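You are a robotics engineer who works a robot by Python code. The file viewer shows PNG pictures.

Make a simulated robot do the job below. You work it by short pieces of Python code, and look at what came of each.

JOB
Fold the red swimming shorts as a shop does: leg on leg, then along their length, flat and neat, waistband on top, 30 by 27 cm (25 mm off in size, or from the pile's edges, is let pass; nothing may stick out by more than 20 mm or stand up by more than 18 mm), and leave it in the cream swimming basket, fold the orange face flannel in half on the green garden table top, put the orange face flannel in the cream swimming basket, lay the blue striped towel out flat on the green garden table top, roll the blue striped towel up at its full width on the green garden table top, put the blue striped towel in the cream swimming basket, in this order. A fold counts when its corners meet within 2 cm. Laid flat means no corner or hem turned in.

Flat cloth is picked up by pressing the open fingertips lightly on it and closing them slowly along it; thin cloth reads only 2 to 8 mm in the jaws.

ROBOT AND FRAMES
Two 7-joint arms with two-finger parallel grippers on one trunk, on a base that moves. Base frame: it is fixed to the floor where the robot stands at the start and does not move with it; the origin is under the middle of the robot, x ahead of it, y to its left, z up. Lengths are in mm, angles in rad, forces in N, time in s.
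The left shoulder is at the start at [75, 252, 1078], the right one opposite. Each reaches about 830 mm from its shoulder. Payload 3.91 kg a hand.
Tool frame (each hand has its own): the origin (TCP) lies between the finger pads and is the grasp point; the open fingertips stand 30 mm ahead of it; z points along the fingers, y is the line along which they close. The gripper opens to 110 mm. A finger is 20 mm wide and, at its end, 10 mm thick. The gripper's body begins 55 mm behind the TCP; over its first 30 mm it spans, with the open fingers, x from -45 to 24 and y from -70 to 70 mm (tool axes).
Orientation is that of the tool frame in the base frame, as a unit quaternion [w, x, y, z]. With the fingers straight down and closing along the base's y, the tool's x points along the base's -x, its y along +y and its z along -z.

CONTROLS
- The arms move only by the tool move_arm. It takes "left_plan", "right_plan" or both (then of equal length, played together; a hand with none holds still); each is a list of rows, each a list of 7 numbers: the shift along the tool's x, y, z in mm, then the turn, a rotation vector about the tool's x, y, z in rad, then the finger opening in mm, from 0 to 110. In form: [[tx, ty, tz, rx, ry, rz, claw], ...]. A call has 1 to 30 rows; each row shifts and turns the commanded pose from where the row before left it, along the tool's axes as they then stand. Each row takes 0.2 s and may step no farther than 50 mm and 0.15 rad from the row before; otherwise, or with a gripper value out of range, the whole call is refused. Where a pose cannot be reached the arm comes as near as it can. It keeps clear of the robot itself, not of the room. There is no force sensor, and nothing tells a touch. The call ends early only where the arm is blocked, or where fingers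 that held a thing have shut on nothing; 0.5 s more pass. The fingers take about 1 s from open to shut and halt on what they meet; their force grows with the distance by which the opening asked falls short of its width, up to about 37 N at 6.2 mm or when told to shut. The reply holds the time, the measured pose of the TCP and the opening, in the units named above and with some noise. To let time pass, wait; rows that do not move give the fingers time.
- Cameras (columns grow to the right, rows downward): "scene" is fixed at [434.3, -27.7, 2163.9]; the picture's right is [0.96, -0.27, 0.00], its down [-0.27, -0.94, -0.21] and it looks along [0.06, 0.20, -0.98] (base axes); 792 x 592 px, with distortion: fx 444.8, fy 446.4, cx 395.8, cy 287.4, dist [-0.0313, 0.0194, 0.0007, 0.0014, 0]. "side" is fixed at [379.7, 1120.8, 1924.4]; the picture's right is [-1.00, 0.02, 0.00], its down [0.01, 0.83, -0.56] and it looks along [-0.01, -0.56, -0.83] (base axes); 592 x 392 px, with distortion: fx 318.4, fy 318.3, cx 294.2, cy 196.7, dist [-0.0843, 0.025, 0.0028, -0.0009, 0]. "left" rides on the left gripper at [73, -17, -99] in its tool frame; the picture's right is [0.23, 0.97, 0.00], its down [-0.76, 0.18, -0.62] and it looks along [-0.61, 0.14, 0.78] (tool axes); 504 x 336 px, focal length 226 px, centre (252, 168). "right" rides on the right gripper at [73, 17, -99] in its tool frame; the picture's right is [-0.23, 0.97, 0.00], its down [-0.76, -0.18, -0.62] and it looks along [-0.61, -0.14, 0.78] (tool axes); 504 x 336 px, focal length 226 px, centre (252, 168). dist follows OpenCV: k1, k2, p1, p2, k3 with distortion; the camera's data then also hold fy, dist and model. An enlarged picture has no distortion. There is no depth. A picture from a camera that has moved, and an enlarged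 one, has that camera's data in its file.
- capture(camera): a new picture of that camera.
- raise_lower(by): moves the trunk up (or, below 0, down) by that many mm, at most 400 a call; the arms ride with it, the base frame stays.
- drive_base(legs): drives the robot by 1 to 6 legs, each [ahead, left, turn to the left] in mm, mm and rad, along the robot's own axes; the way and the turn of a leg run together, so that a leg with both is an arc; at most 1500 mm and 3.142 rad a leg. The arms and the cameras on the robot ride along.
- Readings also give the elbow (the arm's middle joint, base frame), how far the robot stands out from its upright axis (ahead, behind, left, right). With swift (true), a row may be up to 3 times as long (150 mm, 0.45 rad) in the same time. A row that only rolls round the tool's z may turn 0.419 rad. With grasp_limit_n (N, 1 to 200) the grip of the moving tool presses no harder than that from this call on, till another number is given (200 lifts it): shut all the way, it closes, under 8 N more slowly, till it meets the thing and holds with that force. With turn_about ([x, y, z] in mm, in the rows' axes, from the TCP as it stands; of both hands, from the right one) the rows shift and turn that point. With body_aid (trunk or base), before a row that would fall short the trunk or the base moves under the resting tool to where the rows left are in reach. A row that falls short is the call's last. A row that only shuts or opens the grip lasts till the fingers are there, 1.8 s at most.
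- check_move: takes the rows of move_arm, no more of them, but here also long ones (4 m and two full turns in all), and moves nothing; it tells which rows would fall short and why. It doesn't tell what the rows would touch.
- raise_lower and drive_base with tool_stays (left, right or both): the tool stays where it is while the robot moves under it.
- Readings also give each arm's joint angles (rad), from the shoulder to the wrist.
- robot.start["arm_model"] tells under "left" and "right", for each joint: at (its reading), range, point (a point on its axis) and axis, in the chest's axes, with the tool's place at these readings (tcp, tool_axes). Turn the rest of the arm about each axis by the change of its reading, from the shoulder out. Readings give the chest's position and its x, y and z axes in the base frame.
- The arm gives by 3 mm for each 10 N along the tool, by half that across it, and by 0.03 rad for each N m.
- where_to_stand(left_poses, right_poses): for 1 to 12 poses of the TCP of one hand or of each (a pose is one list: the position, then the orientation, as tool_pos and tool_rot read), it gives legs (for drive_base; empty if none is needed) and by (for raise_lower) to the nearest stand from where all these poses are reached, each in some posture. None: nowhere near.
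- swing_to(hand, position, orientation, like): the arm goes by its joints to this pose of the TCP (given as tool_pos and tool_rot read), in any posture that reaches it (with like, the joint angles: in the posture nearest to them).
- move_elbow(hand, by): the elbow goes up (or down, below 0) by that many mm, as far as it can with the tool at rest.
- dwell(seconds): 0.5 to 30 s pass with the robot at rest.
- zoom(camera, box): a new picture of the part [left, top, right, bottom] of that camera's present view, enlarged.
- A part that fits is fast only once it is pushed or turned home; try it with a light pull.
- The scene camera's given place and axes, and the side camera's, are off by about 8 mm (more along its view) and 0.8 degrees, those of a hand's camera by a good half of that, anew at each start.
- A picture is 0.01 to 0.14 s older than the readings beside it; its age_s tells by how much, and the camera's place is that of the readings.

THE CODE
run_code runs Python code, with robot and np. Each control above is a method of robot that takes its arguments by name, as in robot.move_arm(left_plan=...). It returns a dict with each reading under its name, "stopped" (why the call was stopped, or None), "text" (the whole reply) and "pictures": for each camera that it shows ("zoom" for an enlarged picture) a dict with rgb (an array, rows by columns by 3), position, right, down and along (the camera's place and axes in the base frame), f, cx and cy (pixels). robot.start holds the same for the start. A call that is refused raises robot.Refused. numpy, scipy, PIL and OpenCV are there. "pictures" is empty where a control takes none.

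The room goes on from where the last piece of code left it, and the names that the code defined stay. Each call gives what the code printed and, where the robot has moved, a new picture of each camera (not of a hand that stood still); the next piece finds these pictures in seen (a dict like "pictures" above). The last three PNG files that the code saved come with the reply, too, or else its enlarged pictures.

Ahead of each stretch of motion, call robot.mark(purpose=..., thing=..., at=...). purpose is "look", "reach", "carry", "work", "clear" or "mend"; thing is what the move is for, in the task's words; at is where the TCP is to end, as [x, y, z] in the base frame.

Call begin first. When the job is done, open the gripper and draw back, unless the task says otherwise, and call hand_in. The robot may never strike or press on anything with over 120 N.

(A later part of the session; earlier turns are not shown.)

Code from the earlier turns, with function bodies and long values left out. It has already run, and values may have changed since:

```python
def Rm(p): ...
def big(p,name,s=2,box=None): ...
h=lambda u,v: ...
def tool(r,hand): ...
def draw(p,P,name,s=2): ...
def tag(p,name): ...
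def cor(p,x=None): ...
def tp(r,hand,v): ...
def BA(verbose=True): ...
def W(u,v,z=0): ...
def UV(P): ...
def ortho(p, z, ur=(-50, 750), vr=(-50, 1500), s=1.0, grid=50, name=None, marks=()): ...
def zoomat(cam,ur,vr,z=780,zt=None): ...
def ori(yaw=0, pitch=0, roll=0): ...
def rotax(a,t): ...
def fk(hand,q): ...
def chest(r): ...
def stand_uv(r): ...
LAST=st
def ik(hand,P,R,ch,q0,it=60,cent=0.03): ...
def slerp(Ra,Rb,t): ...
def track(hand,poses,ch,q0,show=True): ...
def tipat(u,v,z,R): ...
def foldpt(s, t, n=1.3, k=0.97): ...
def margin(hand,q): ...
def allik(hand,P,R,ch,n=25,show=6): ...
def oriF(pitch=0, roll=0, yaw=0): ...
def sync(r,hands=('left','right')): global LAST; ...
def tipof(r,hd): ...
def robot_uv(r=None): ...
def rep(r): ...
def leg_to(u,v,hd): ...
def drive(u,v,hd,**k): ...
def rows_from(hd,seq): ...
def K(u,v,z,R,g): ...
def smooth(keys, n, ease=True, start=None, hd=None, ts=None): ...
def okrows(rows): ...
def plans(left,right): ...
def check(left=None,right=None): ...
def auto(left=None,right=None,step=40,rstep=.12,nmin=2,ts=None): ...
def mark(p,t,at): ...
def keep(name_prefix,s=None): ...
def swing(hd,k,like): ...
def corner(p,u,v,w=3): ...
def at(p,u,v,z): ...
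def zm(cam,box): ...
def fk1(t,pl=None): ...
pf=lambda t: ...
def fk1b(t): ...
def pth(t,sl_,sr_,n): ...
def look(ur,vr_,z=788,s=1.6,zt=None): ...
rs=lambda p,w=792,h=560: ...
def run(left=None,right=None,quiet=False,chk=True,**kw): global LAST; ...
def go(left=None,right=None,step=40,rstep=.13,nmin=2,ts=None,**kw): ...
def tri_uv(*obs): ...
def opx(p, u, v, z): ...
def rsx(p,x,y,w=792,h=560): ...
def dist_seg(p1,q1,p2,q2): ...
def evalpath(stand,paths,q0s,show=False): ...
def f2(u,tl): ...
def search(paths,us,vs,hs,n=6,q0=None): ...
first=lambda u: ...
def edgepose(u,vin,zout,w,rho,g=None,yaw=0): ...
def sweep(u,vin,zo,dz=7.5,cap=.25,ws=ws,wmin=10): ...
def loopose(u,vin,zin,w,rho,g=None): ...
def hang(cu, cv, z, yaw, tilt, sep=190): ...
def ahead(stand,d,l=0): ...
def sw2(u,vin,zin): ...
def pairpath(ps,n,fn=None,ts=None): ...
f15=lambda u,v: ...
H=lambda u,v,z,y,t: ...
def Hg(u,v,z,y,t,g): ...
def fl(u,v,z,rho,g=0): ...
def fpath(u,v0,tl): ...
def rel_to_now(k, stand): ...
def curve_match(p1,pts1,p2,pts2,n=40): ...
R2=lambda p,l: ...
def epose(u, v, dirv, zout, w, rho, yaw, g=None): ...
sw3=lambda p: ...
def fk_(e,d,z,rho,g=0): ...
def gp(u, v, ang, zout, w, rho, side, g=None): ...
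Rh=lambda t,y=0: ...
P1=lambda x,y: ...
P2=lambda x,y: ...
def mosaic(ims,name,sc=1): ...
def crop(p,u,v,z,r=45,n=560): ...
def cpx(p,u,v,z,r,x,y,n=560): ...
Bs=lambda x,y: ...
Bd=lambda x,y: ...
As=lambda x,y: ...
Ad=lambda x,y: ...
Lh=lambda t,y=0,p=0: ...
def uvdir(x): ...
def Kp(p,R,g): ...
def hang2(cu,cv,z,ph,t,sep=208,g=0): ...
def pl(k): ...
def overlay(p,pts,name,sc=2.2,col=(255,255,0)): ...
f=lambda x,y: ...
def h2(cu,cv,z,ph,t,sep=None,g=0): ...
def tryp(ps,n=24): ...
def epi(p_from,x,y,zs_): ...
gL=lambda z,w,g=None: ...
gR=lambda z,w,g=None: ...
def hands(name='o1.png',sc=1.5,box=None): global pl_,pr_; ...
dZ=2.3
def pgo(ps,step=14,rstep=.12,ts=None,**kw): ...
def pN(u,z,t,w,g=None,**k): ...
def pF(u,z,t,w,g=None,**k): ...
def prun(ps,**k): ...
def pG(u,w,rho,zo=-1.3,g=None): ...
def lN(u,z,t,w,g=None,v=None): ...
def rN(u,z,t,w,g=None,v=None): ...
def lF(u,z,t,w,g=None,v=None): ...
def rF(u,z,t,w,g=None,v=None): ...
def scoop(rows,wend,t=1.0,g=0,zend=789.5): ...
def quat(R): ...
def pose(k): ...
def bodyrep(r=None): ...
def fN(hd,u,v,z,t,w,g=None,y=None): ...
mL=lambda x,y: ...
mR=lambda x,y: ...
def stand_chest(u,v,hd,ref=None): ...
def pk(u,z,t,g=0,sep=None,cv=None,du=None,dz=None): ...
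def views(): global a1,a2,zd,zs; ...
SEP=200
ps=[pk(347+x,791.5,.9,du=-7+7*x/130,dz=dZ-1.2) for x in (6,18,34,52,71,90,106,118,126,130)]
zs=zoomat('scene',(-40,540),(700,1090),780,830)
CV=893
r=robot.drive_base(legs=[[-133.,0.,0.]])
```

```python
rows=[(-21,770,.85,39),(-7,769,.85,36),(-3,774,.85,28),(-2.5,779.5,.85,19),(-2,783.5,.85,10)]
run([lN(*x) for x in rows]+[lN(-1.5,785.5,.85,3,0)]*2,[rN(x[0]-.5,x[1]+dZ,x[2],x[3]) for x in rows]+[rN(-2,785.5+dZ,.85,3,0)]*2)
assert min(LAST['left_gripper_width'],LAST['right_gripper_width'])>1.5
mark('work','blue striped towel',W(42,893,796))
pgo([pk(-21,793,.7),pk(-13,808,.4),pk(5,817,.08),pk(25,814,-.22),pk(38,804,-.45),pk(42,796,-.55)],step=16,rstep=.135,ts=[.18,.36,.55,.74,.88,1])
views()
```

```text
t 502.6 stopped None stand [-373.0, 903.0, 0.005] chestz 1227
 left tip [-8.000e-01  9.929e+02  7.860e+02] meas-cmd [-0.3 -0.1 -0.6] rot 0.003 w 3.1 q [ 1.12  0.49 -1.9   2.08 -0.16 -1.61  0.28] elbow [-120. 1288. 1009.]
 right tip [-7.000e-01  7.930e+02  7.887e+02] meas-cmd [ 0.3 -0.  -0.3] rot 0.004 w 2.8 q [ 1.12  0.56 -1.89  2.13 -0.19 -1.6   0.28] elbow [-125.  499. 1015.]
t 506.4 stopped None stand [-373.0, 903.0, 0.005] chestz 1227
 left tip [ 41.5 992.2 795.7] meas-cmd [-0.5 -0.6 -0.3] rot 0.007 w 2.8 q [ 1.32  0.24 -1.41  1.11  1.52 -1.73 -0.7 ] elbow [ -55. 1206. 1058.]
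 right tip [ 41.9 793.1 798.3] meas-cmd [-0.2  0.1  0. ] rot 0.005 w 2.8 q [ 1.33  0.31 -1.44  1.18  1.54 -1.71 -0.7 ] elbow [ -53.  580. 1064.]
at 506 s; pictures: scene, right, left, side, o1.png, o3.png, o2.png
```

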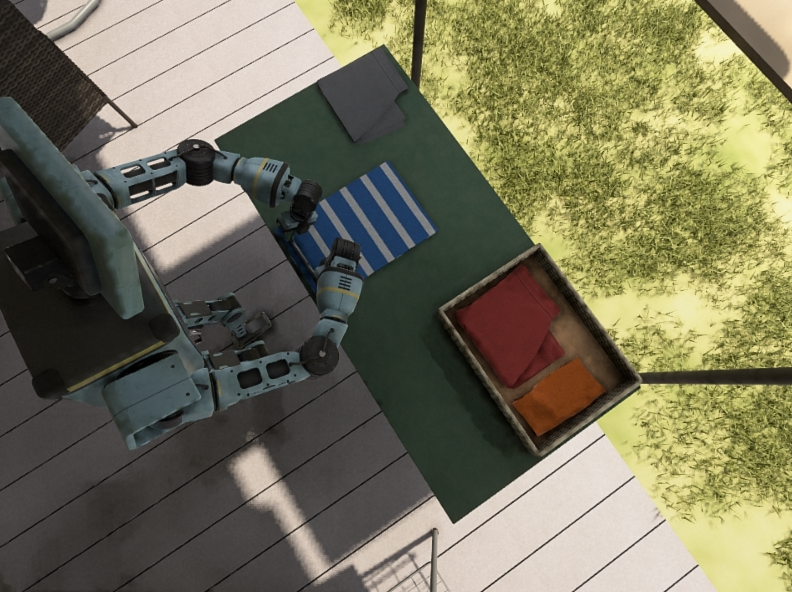

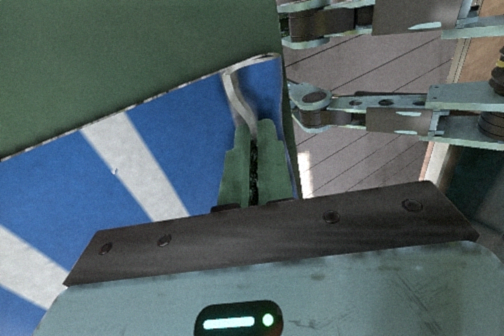

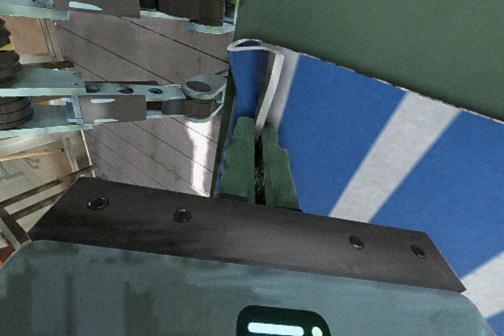

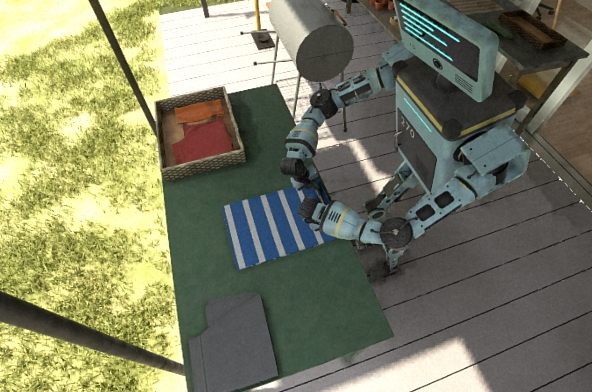

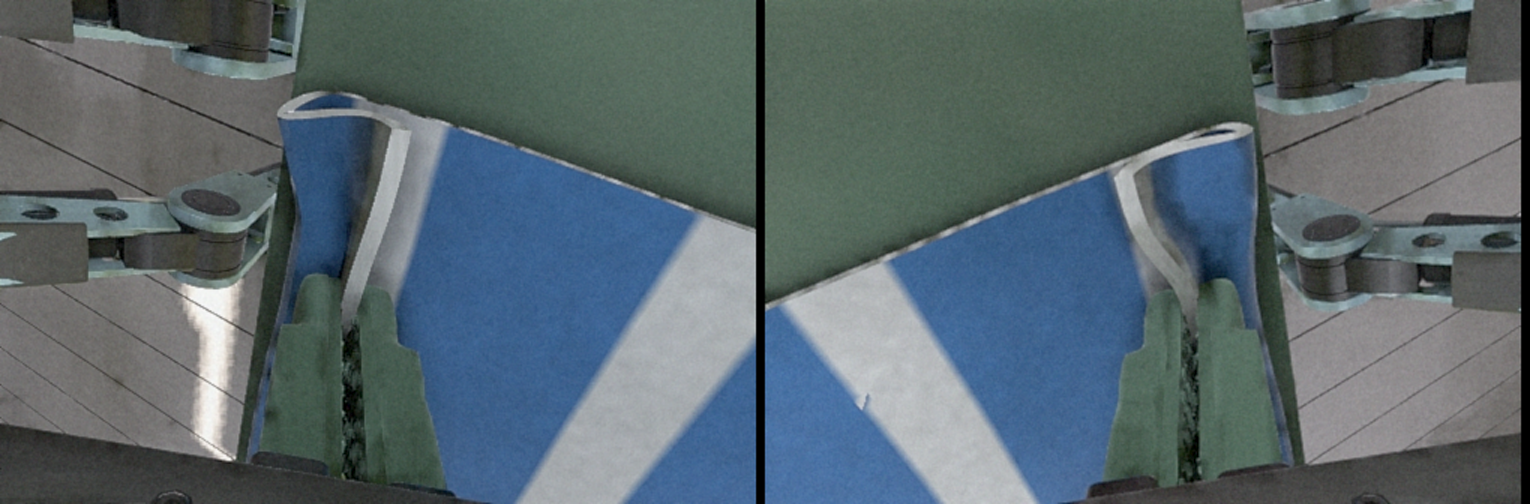

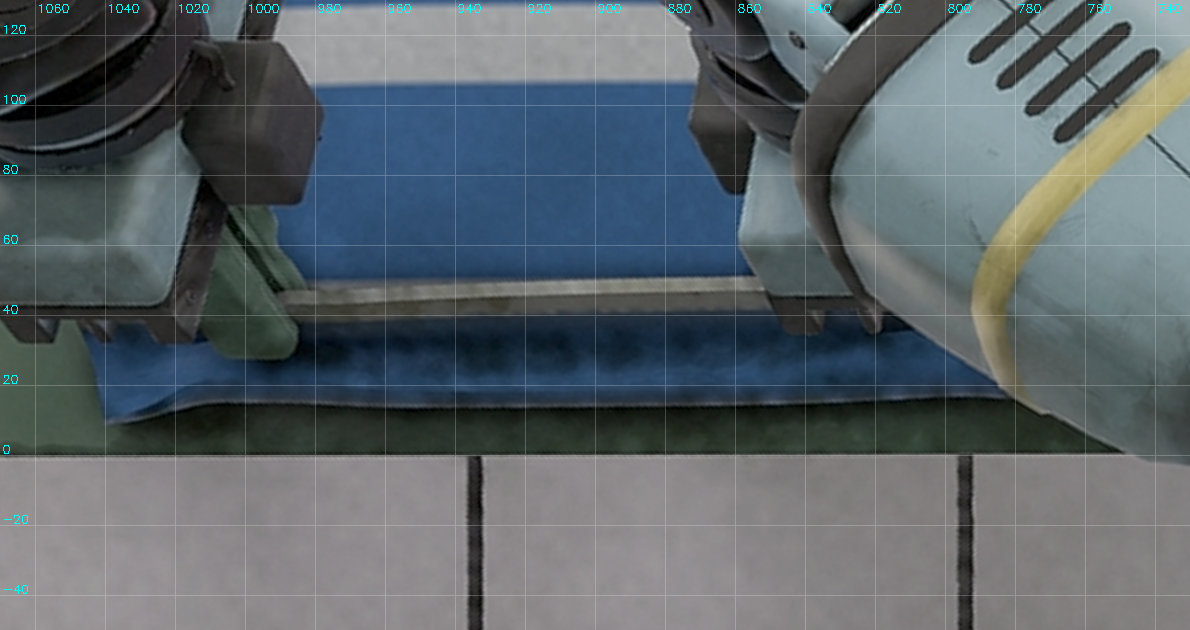

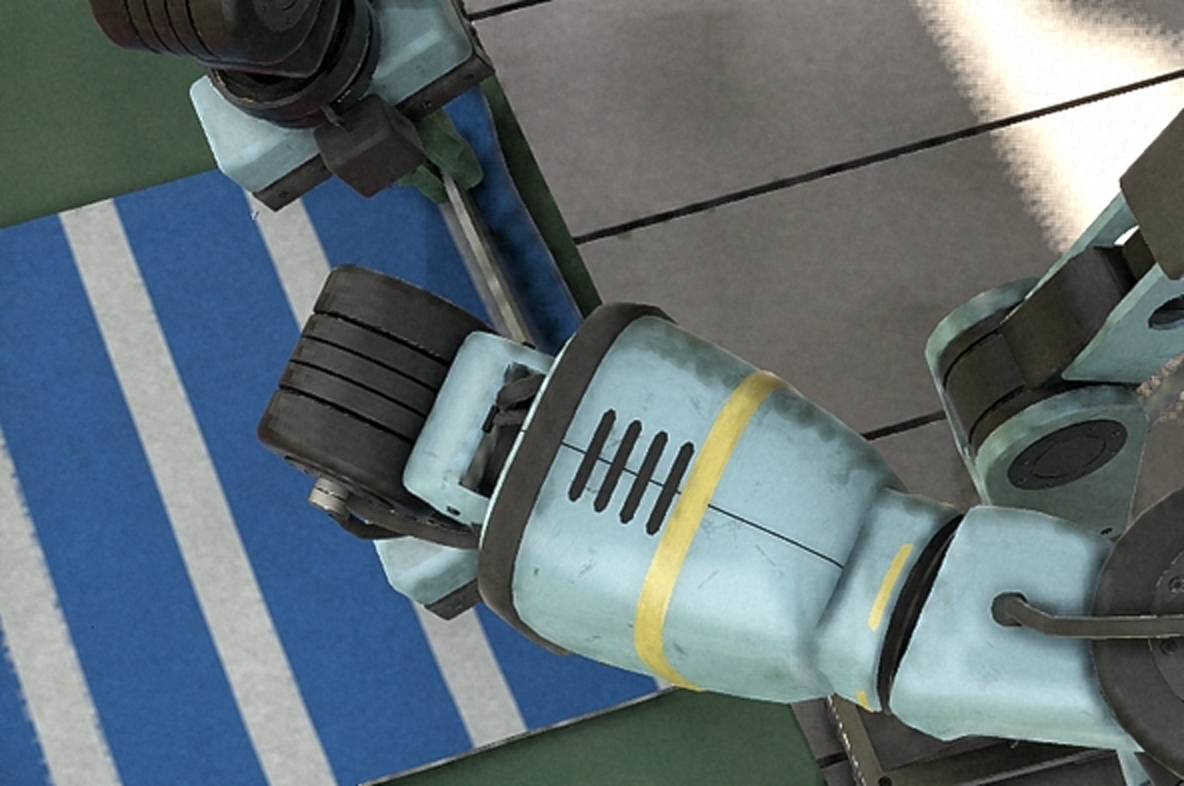

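```python
mark('reach','blue striped towel',W(15,893,790))
seq=[(41,799,-.52,9),(43,804,-.41,16),(45,811,-.28,22),(41,818,-.14,28),(29,822,0,33),(13,822,.14,38),(-2,817,.28,42),(-11,806,.42,45),(-12,793,.55,47),(-8,781,.64,48)]
prun([pN(*s_) for s_ in seq])
views()
```

```text
t 509.5 stopped None stand [-373.0, 903.0, 0.005] chestz 1227
 left tip [ 10.6 992.5 795.3] meas-cmd [-0.6 -0.5  0. ] rot 0.001 w 47.9 q [ 1.21  0.52 -1.79  2.1   0.17 -1.54  0.19] elbow [-103. 1294. 1034.]
 right tip [ 12.1 792.6 797.4] meas-cmd [ 0.9 -0.3 -0.2] rot 0.002 w 47.6 q [ 1.22  0.59 -1.79  2.14  0.17 -1.52  0.18] elbow [-106.  493. 1041.]
at 510 s; pictures: scene, right, left, side, o1.png, o3.png, o2.png
```

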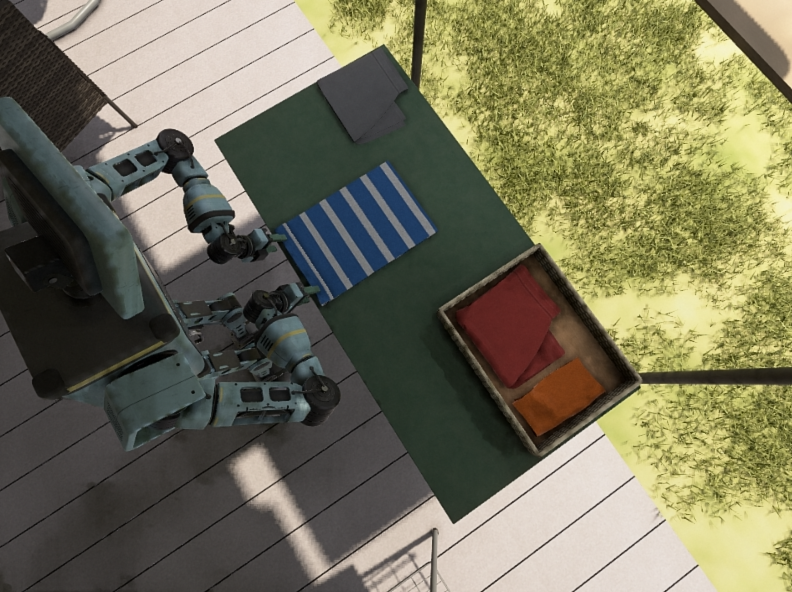

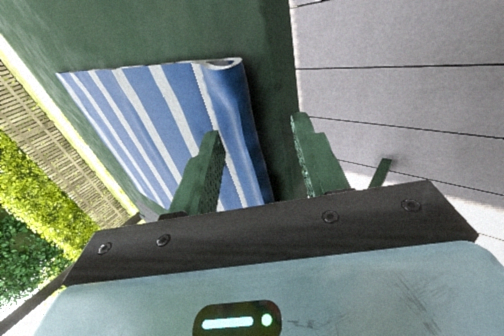

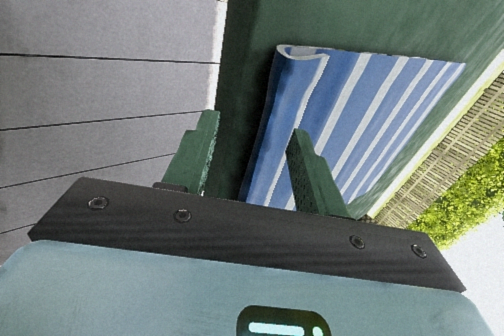

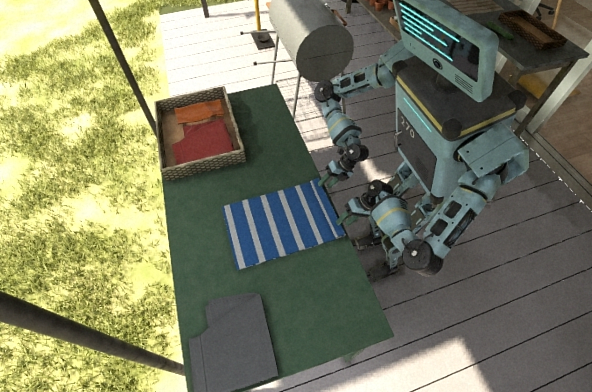

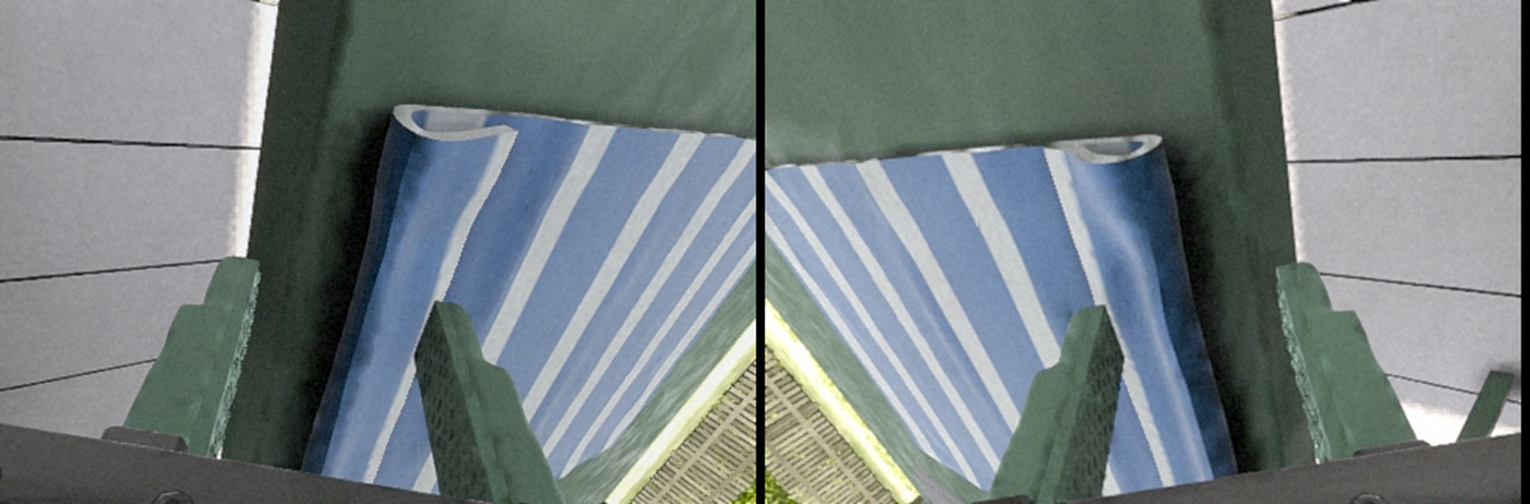

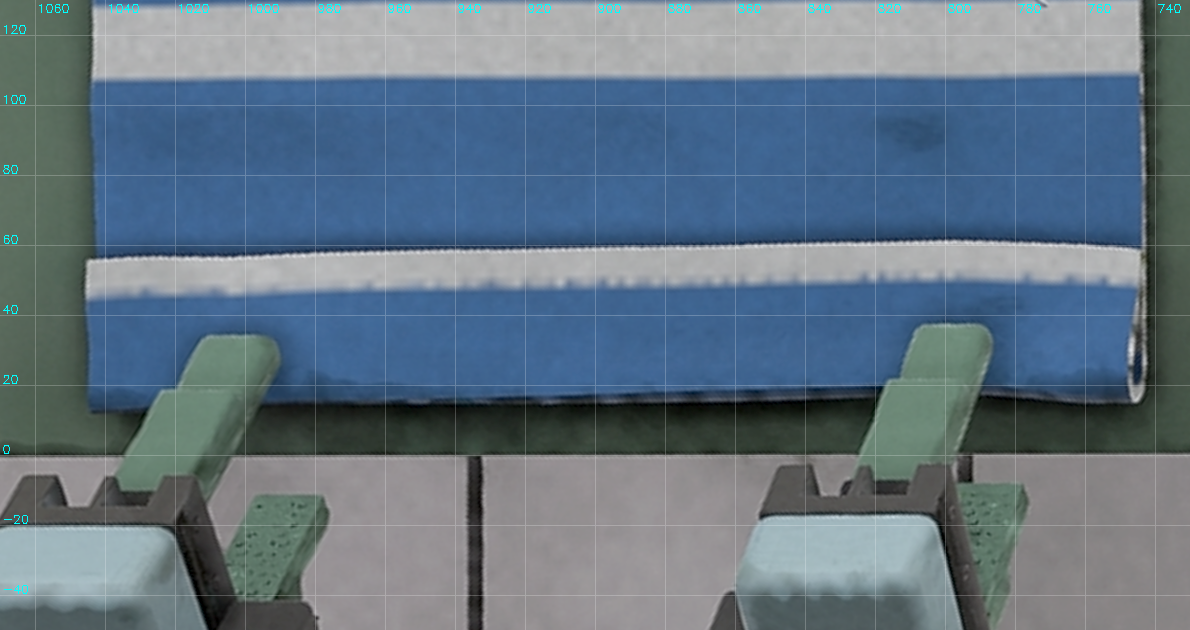

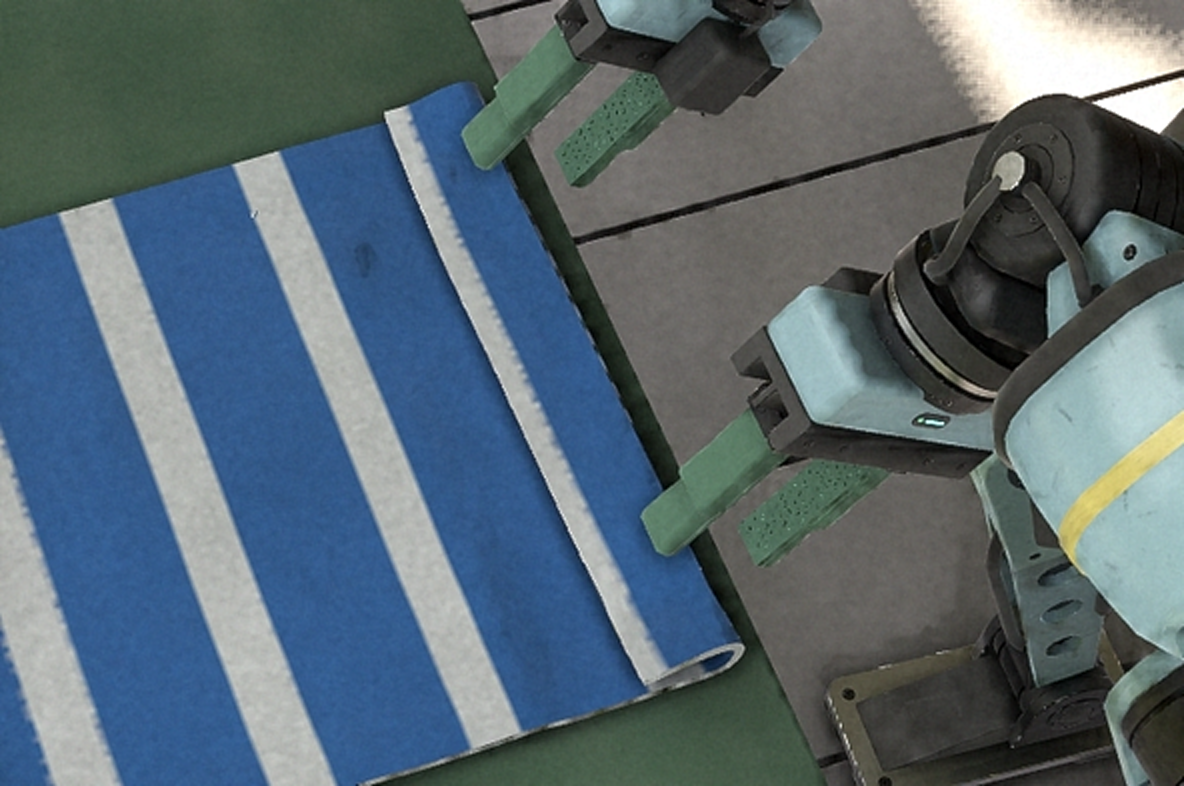

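```python
mark('work','blue striped towel',W(1,893,790))
prun([pF(35,803,.66,50,du=3),pF(32,797,.68,48,du=3),pF(28,792,.7,46,du=3),pF(26,789,.7,45,du=3),
      pF(21,789,.73,43,du=3),pF(14,789,.78,40,du=2.5),pF(7,789,.83,36,du=1.5),pF(3,789,.85,31,du=.5),
      pF(2.5,789.5,.85,23),pF(2.5,790.3,.85,15),pF(2.5,791.3,.85,8),pF(2.5,792.3,.85,5,0),pF(2.5,792.3,.85,5,0)])
views()
```

```text
t 512.2 stopped None stand [-373.0, 903.0, 0.005] chestz 1227
 left tip [3.000e-01 9.930e+02 7.906e+02] meas-cmd [-0.5  0.   0.2] rot 0.003 w 3.8 q [ 1.13  0.49 -1.89  2.09 -0.15 -1.62  0.27] elbow [-118. 1289. 1011.]
 right tip [  1.1 792.6 792.5] meas-cmd [ 0.1 -0.5 -0.3] rot 0.003 w 3.8 q [ 1.13  0.56 -1.9   2.13 -0.18 -1.6   0.28] elbow [-121.  498. 1019.]
at 512 s; pictures: scene, right, left, side, o1.png, o3.png, o2.png
```

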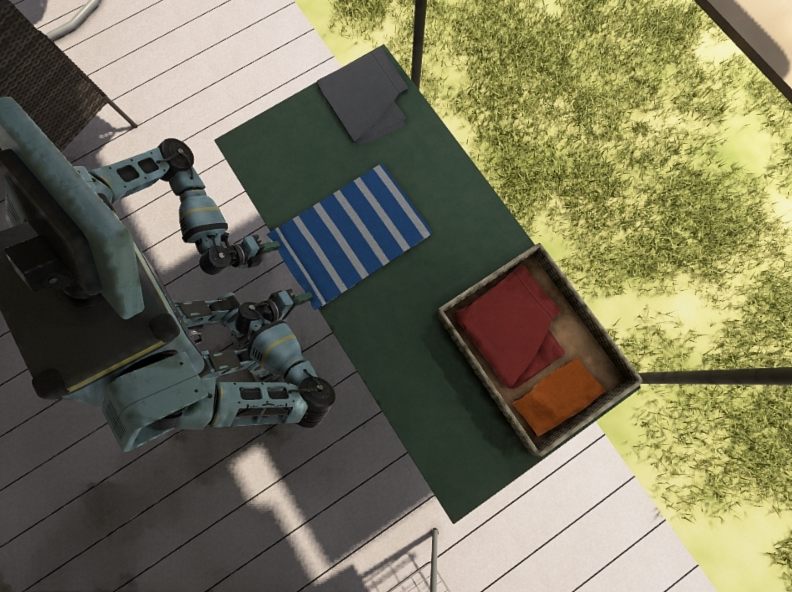

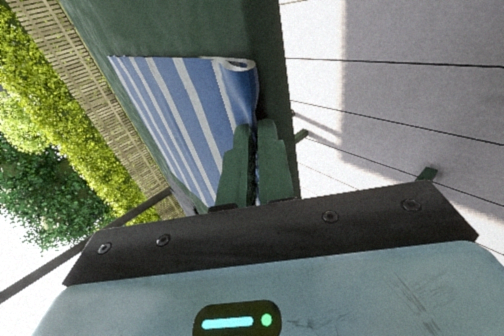

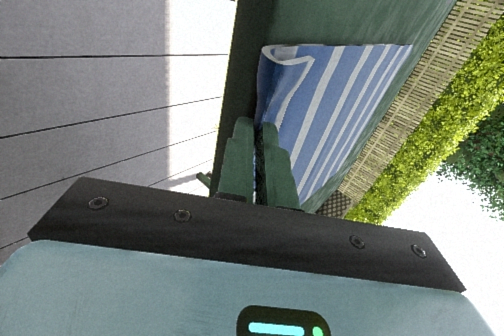

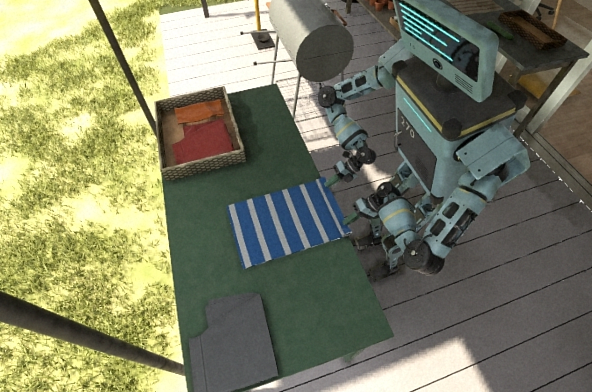

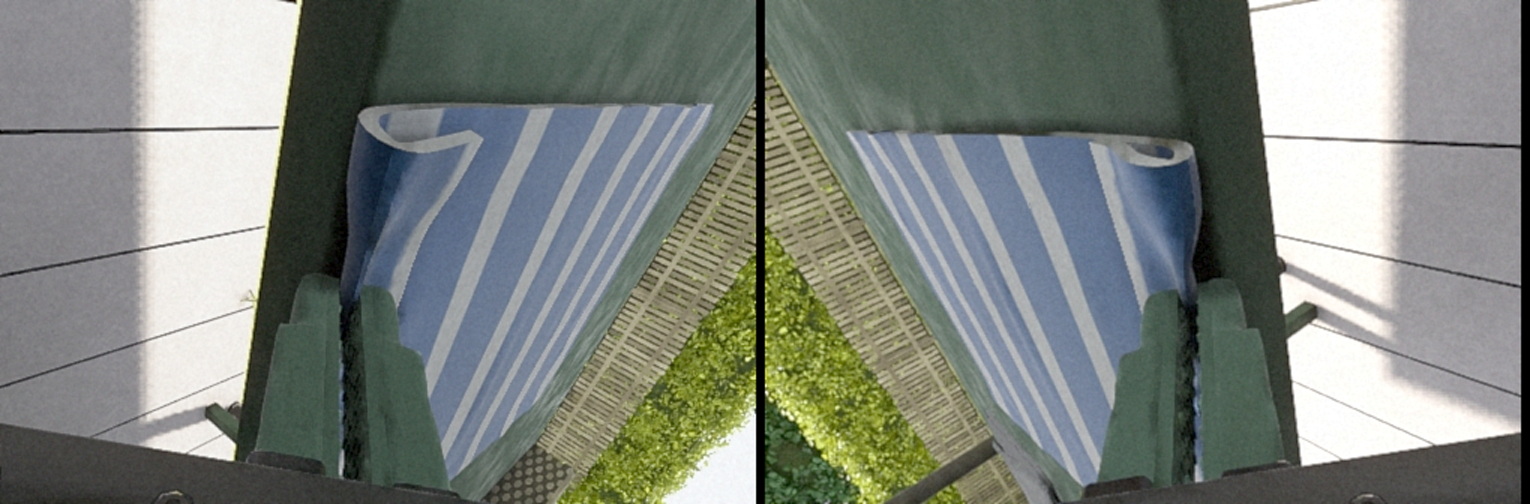

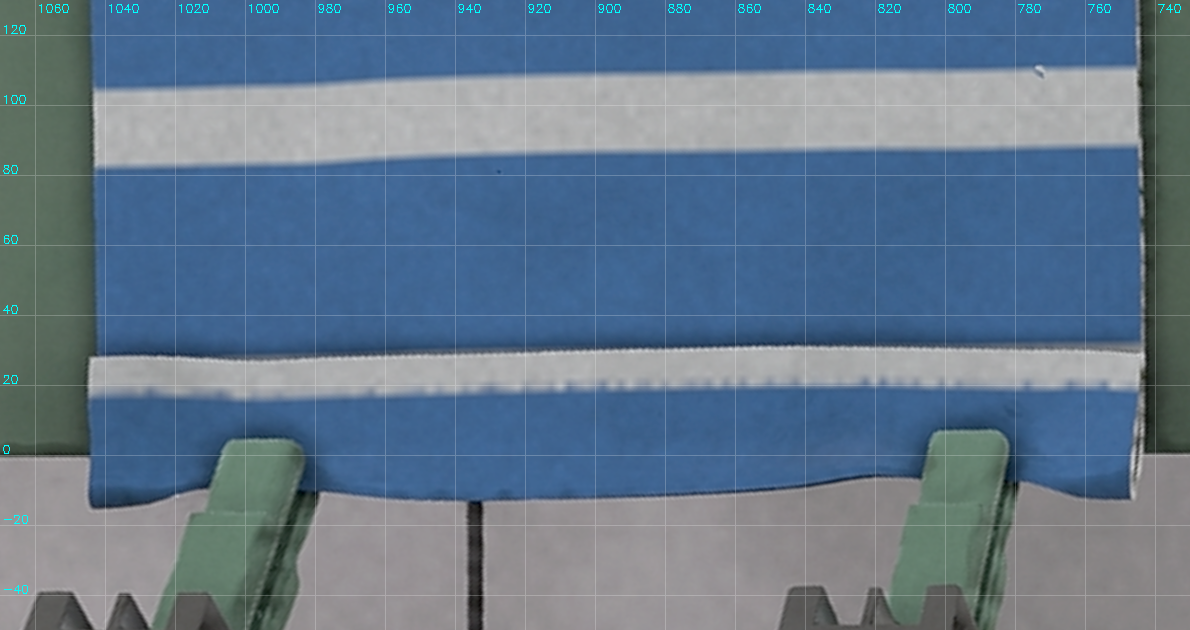

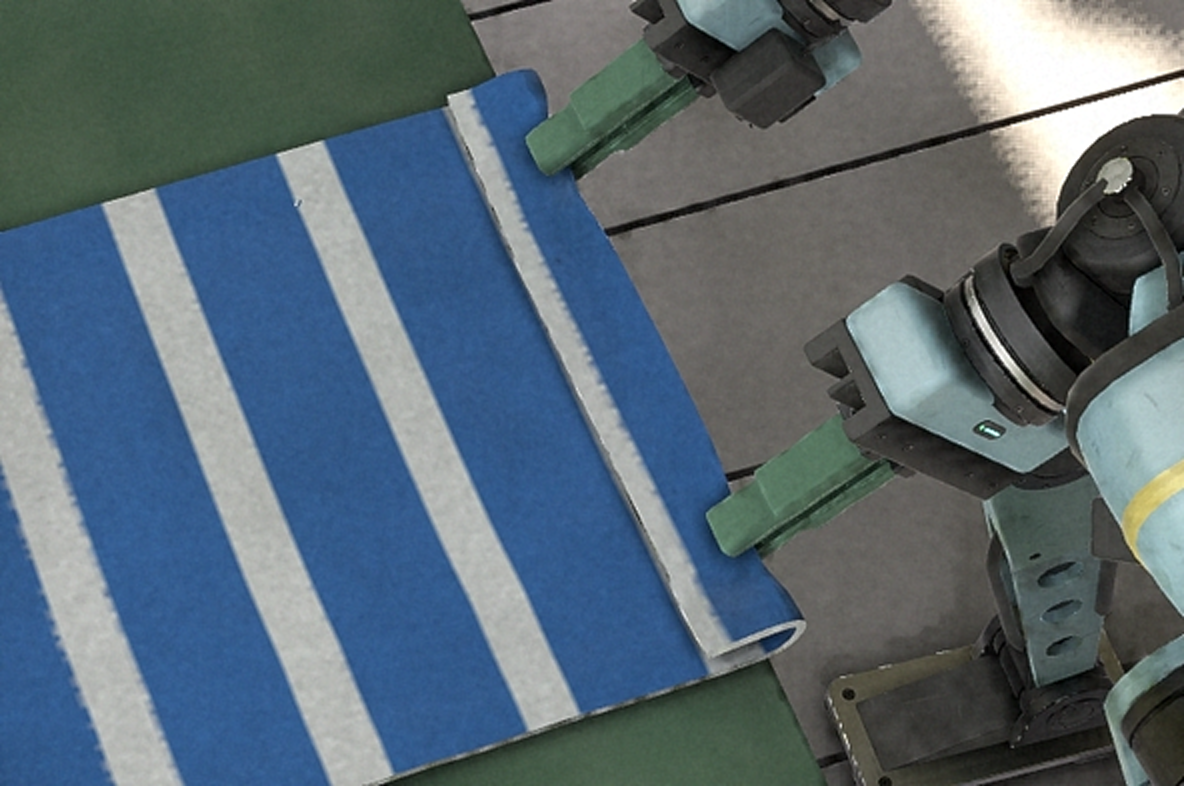

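```python
mark('work','blue striped towel',W(56,893,800))
ks=[(-20,795,.75,-3),(-12,811,.45,-3),(7,823,.1,-1),(29,819,-.25,1),(46,809,-.53,1),(55,801,-.66,1)]
pgo([pk(u_,z_,t_,du=du_) for u_,z_,t_,du_ in ks],step=16,rstep=.135,ts=[.17,.36,.55,.73,.88,1])
views()
```

```text
t 516.5 stopped None stand [-373.0, 903.0, 0.005] chestz 1227
 left tip [ 54.5 992.3 801. ] meas-cmd [-0.5 -0.6  0. ] rot 0.005 w 3.8 q [ 1.35  0.13 -1.4   0.86  1.57 -1.81 -0.83] elbow [ -47. 1170. 1064.]
 right tip [ 56.5 793.1 803. ] meas-cmd [ 0.5 -0.1 -0.3] rot 0.007 w 3.8 q [ 1.36  0.21 -1.44  0.92  1.61 -1.8  -0.84] elbow [ -44.  614. 1068.]
at 517 s; pictures: scene, right, left, side, o1.png, o3.png, o2.png
```

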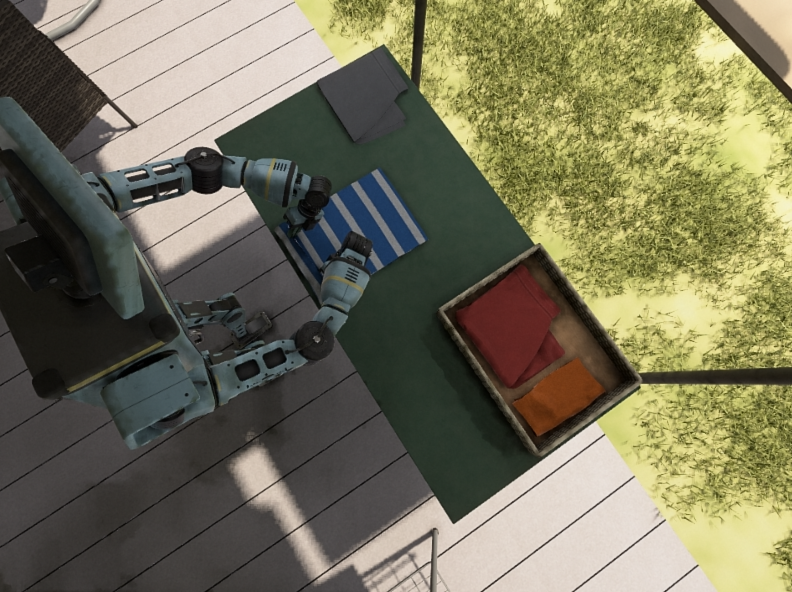

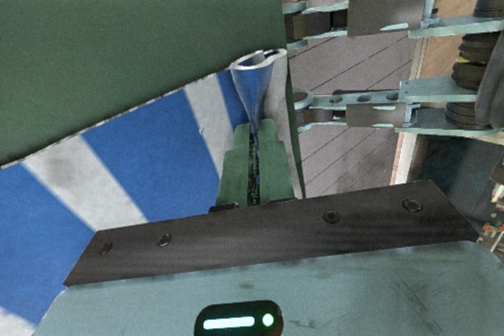

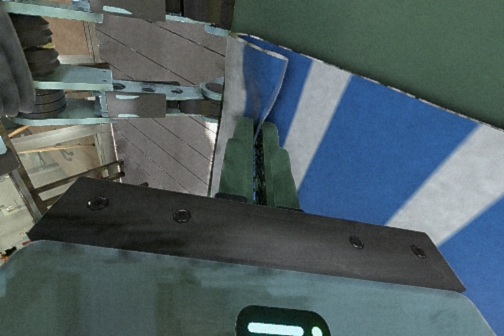

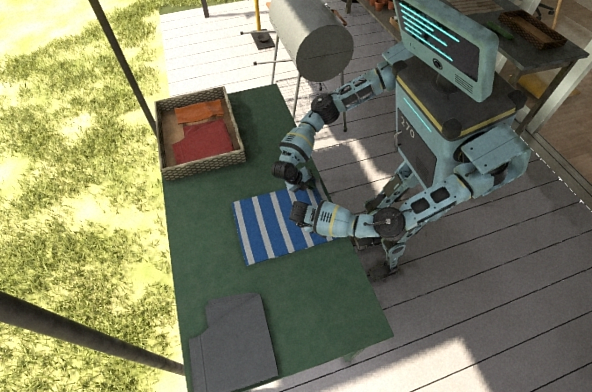

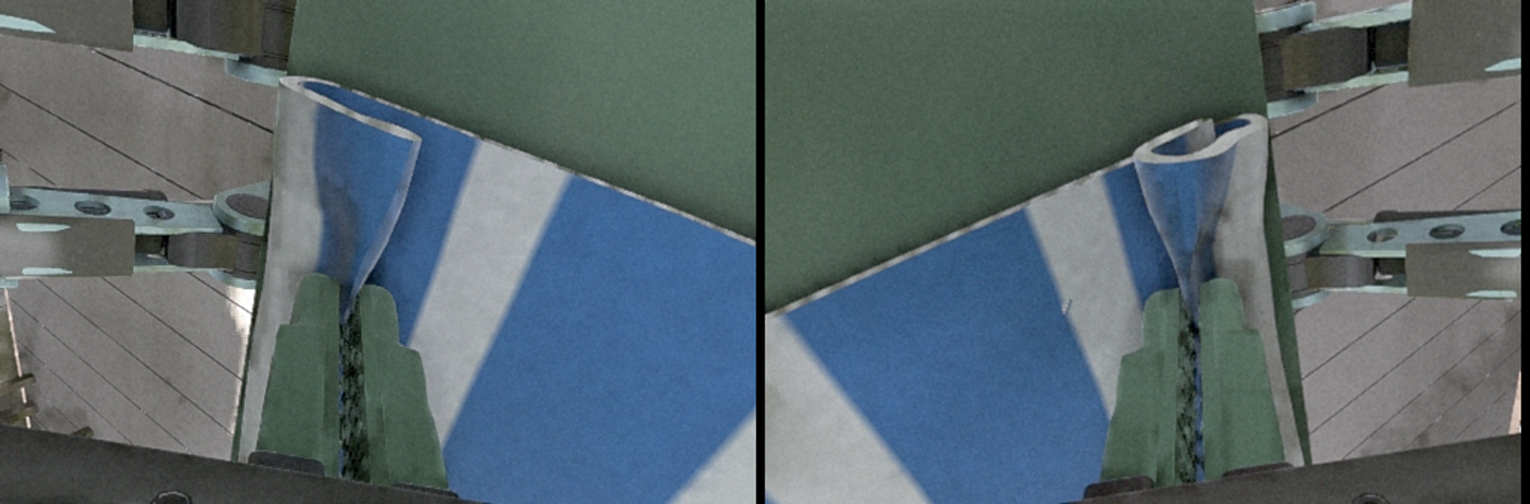

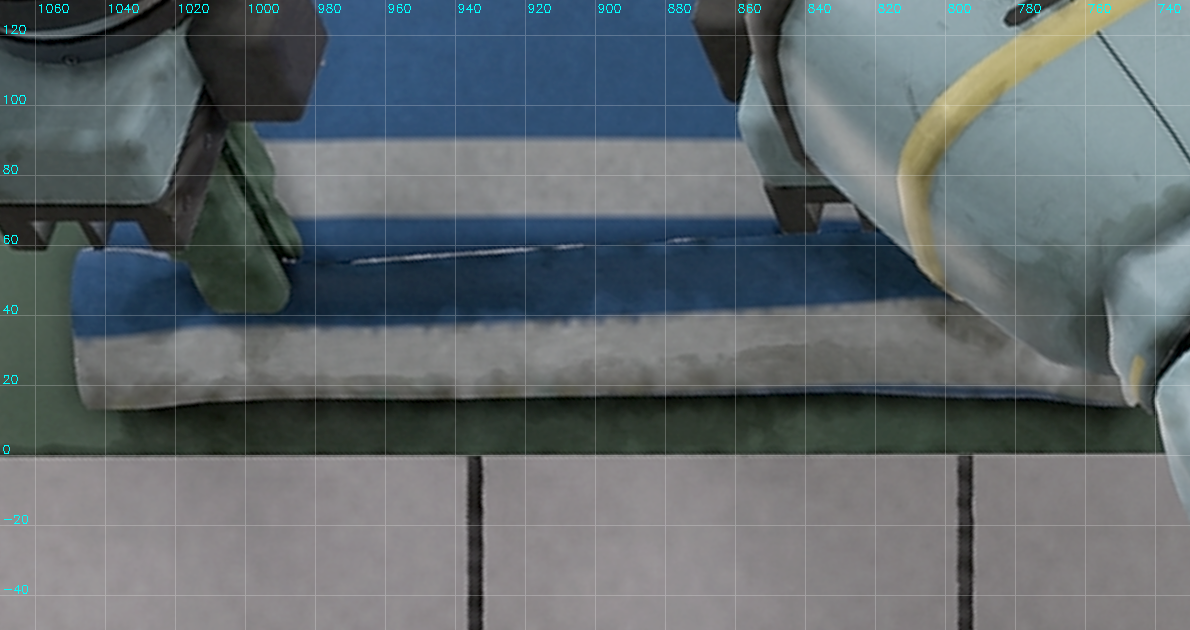

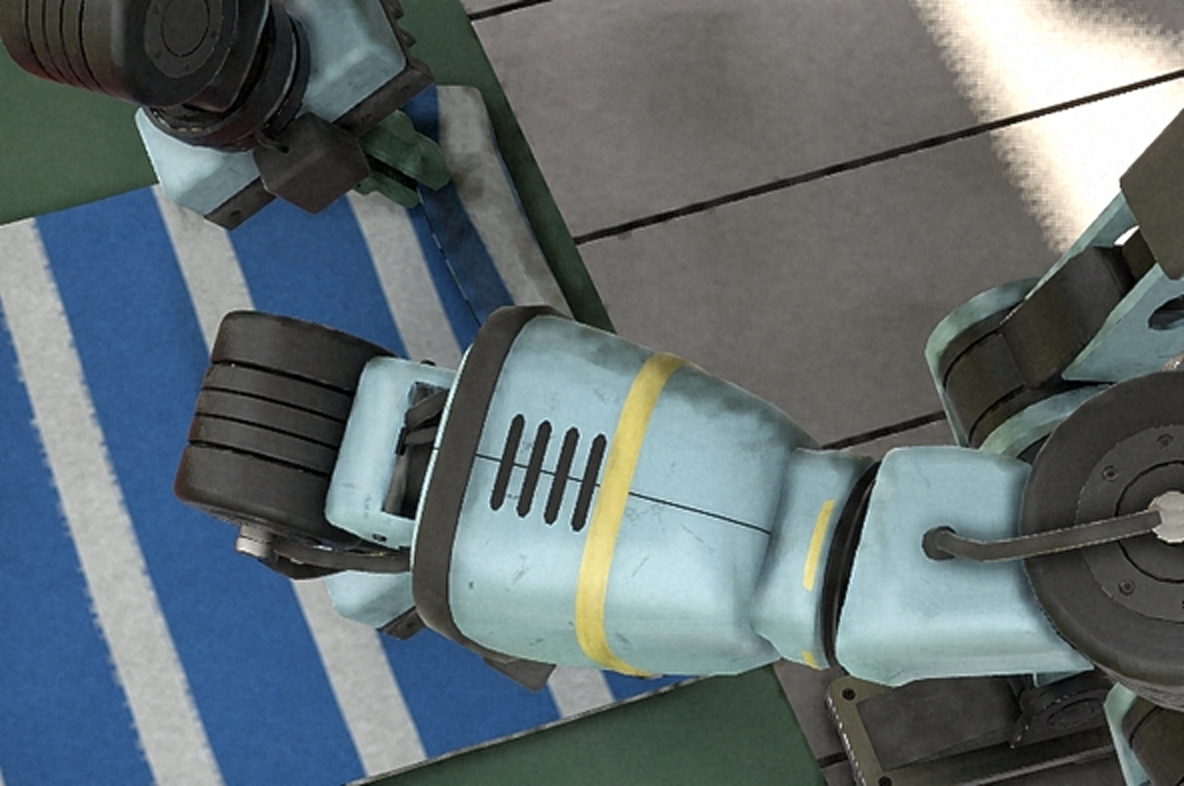

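```python
mark('reach','blue striped towel',W(15,893,798))
seq=[(52,805,-.62,10,0),(54,811,-.5,17,-1),(56,818,-.37,23,-1),(53,825,-.23,29,0),(42,830,-.09,34,0),(26,831,.05,39,0),(9,829,.19,43,0),(-5,822,.33,46,0),(-12,810,.46,48,0),(-11,797,.57,50,0),(-8,786,.64,51,0)]
prun([pN(*s_[:4],du=s_[4]) for s_ in seq])
views()
```

```text
t 519.3 stopped None stand [-373.0, 903.0, 0.005] chestz 1226
 left tip [ 13.  992.9 801.1] meas-cmd [ 0.6 -0.2 -0.1] rot 0.006 w 49.7 q [ 1.23  0.51 -1.79  2.11  0.2  -1.55  0.19] elbow [ -98. 1294. 1038.]
 right tip [ 13.  793.1 803.1] meas-cmd [ 0.6  0.1 -0.4] rot 0.003 w 50.0 q [ 1.24  0.59 -1.8   2.15  0.18 -1.53  0.2 ] elbow [-102.  493. 1046.]
at 519 s; pictures: scene, right, left, side, o1.png, o3.png, o2.png
```

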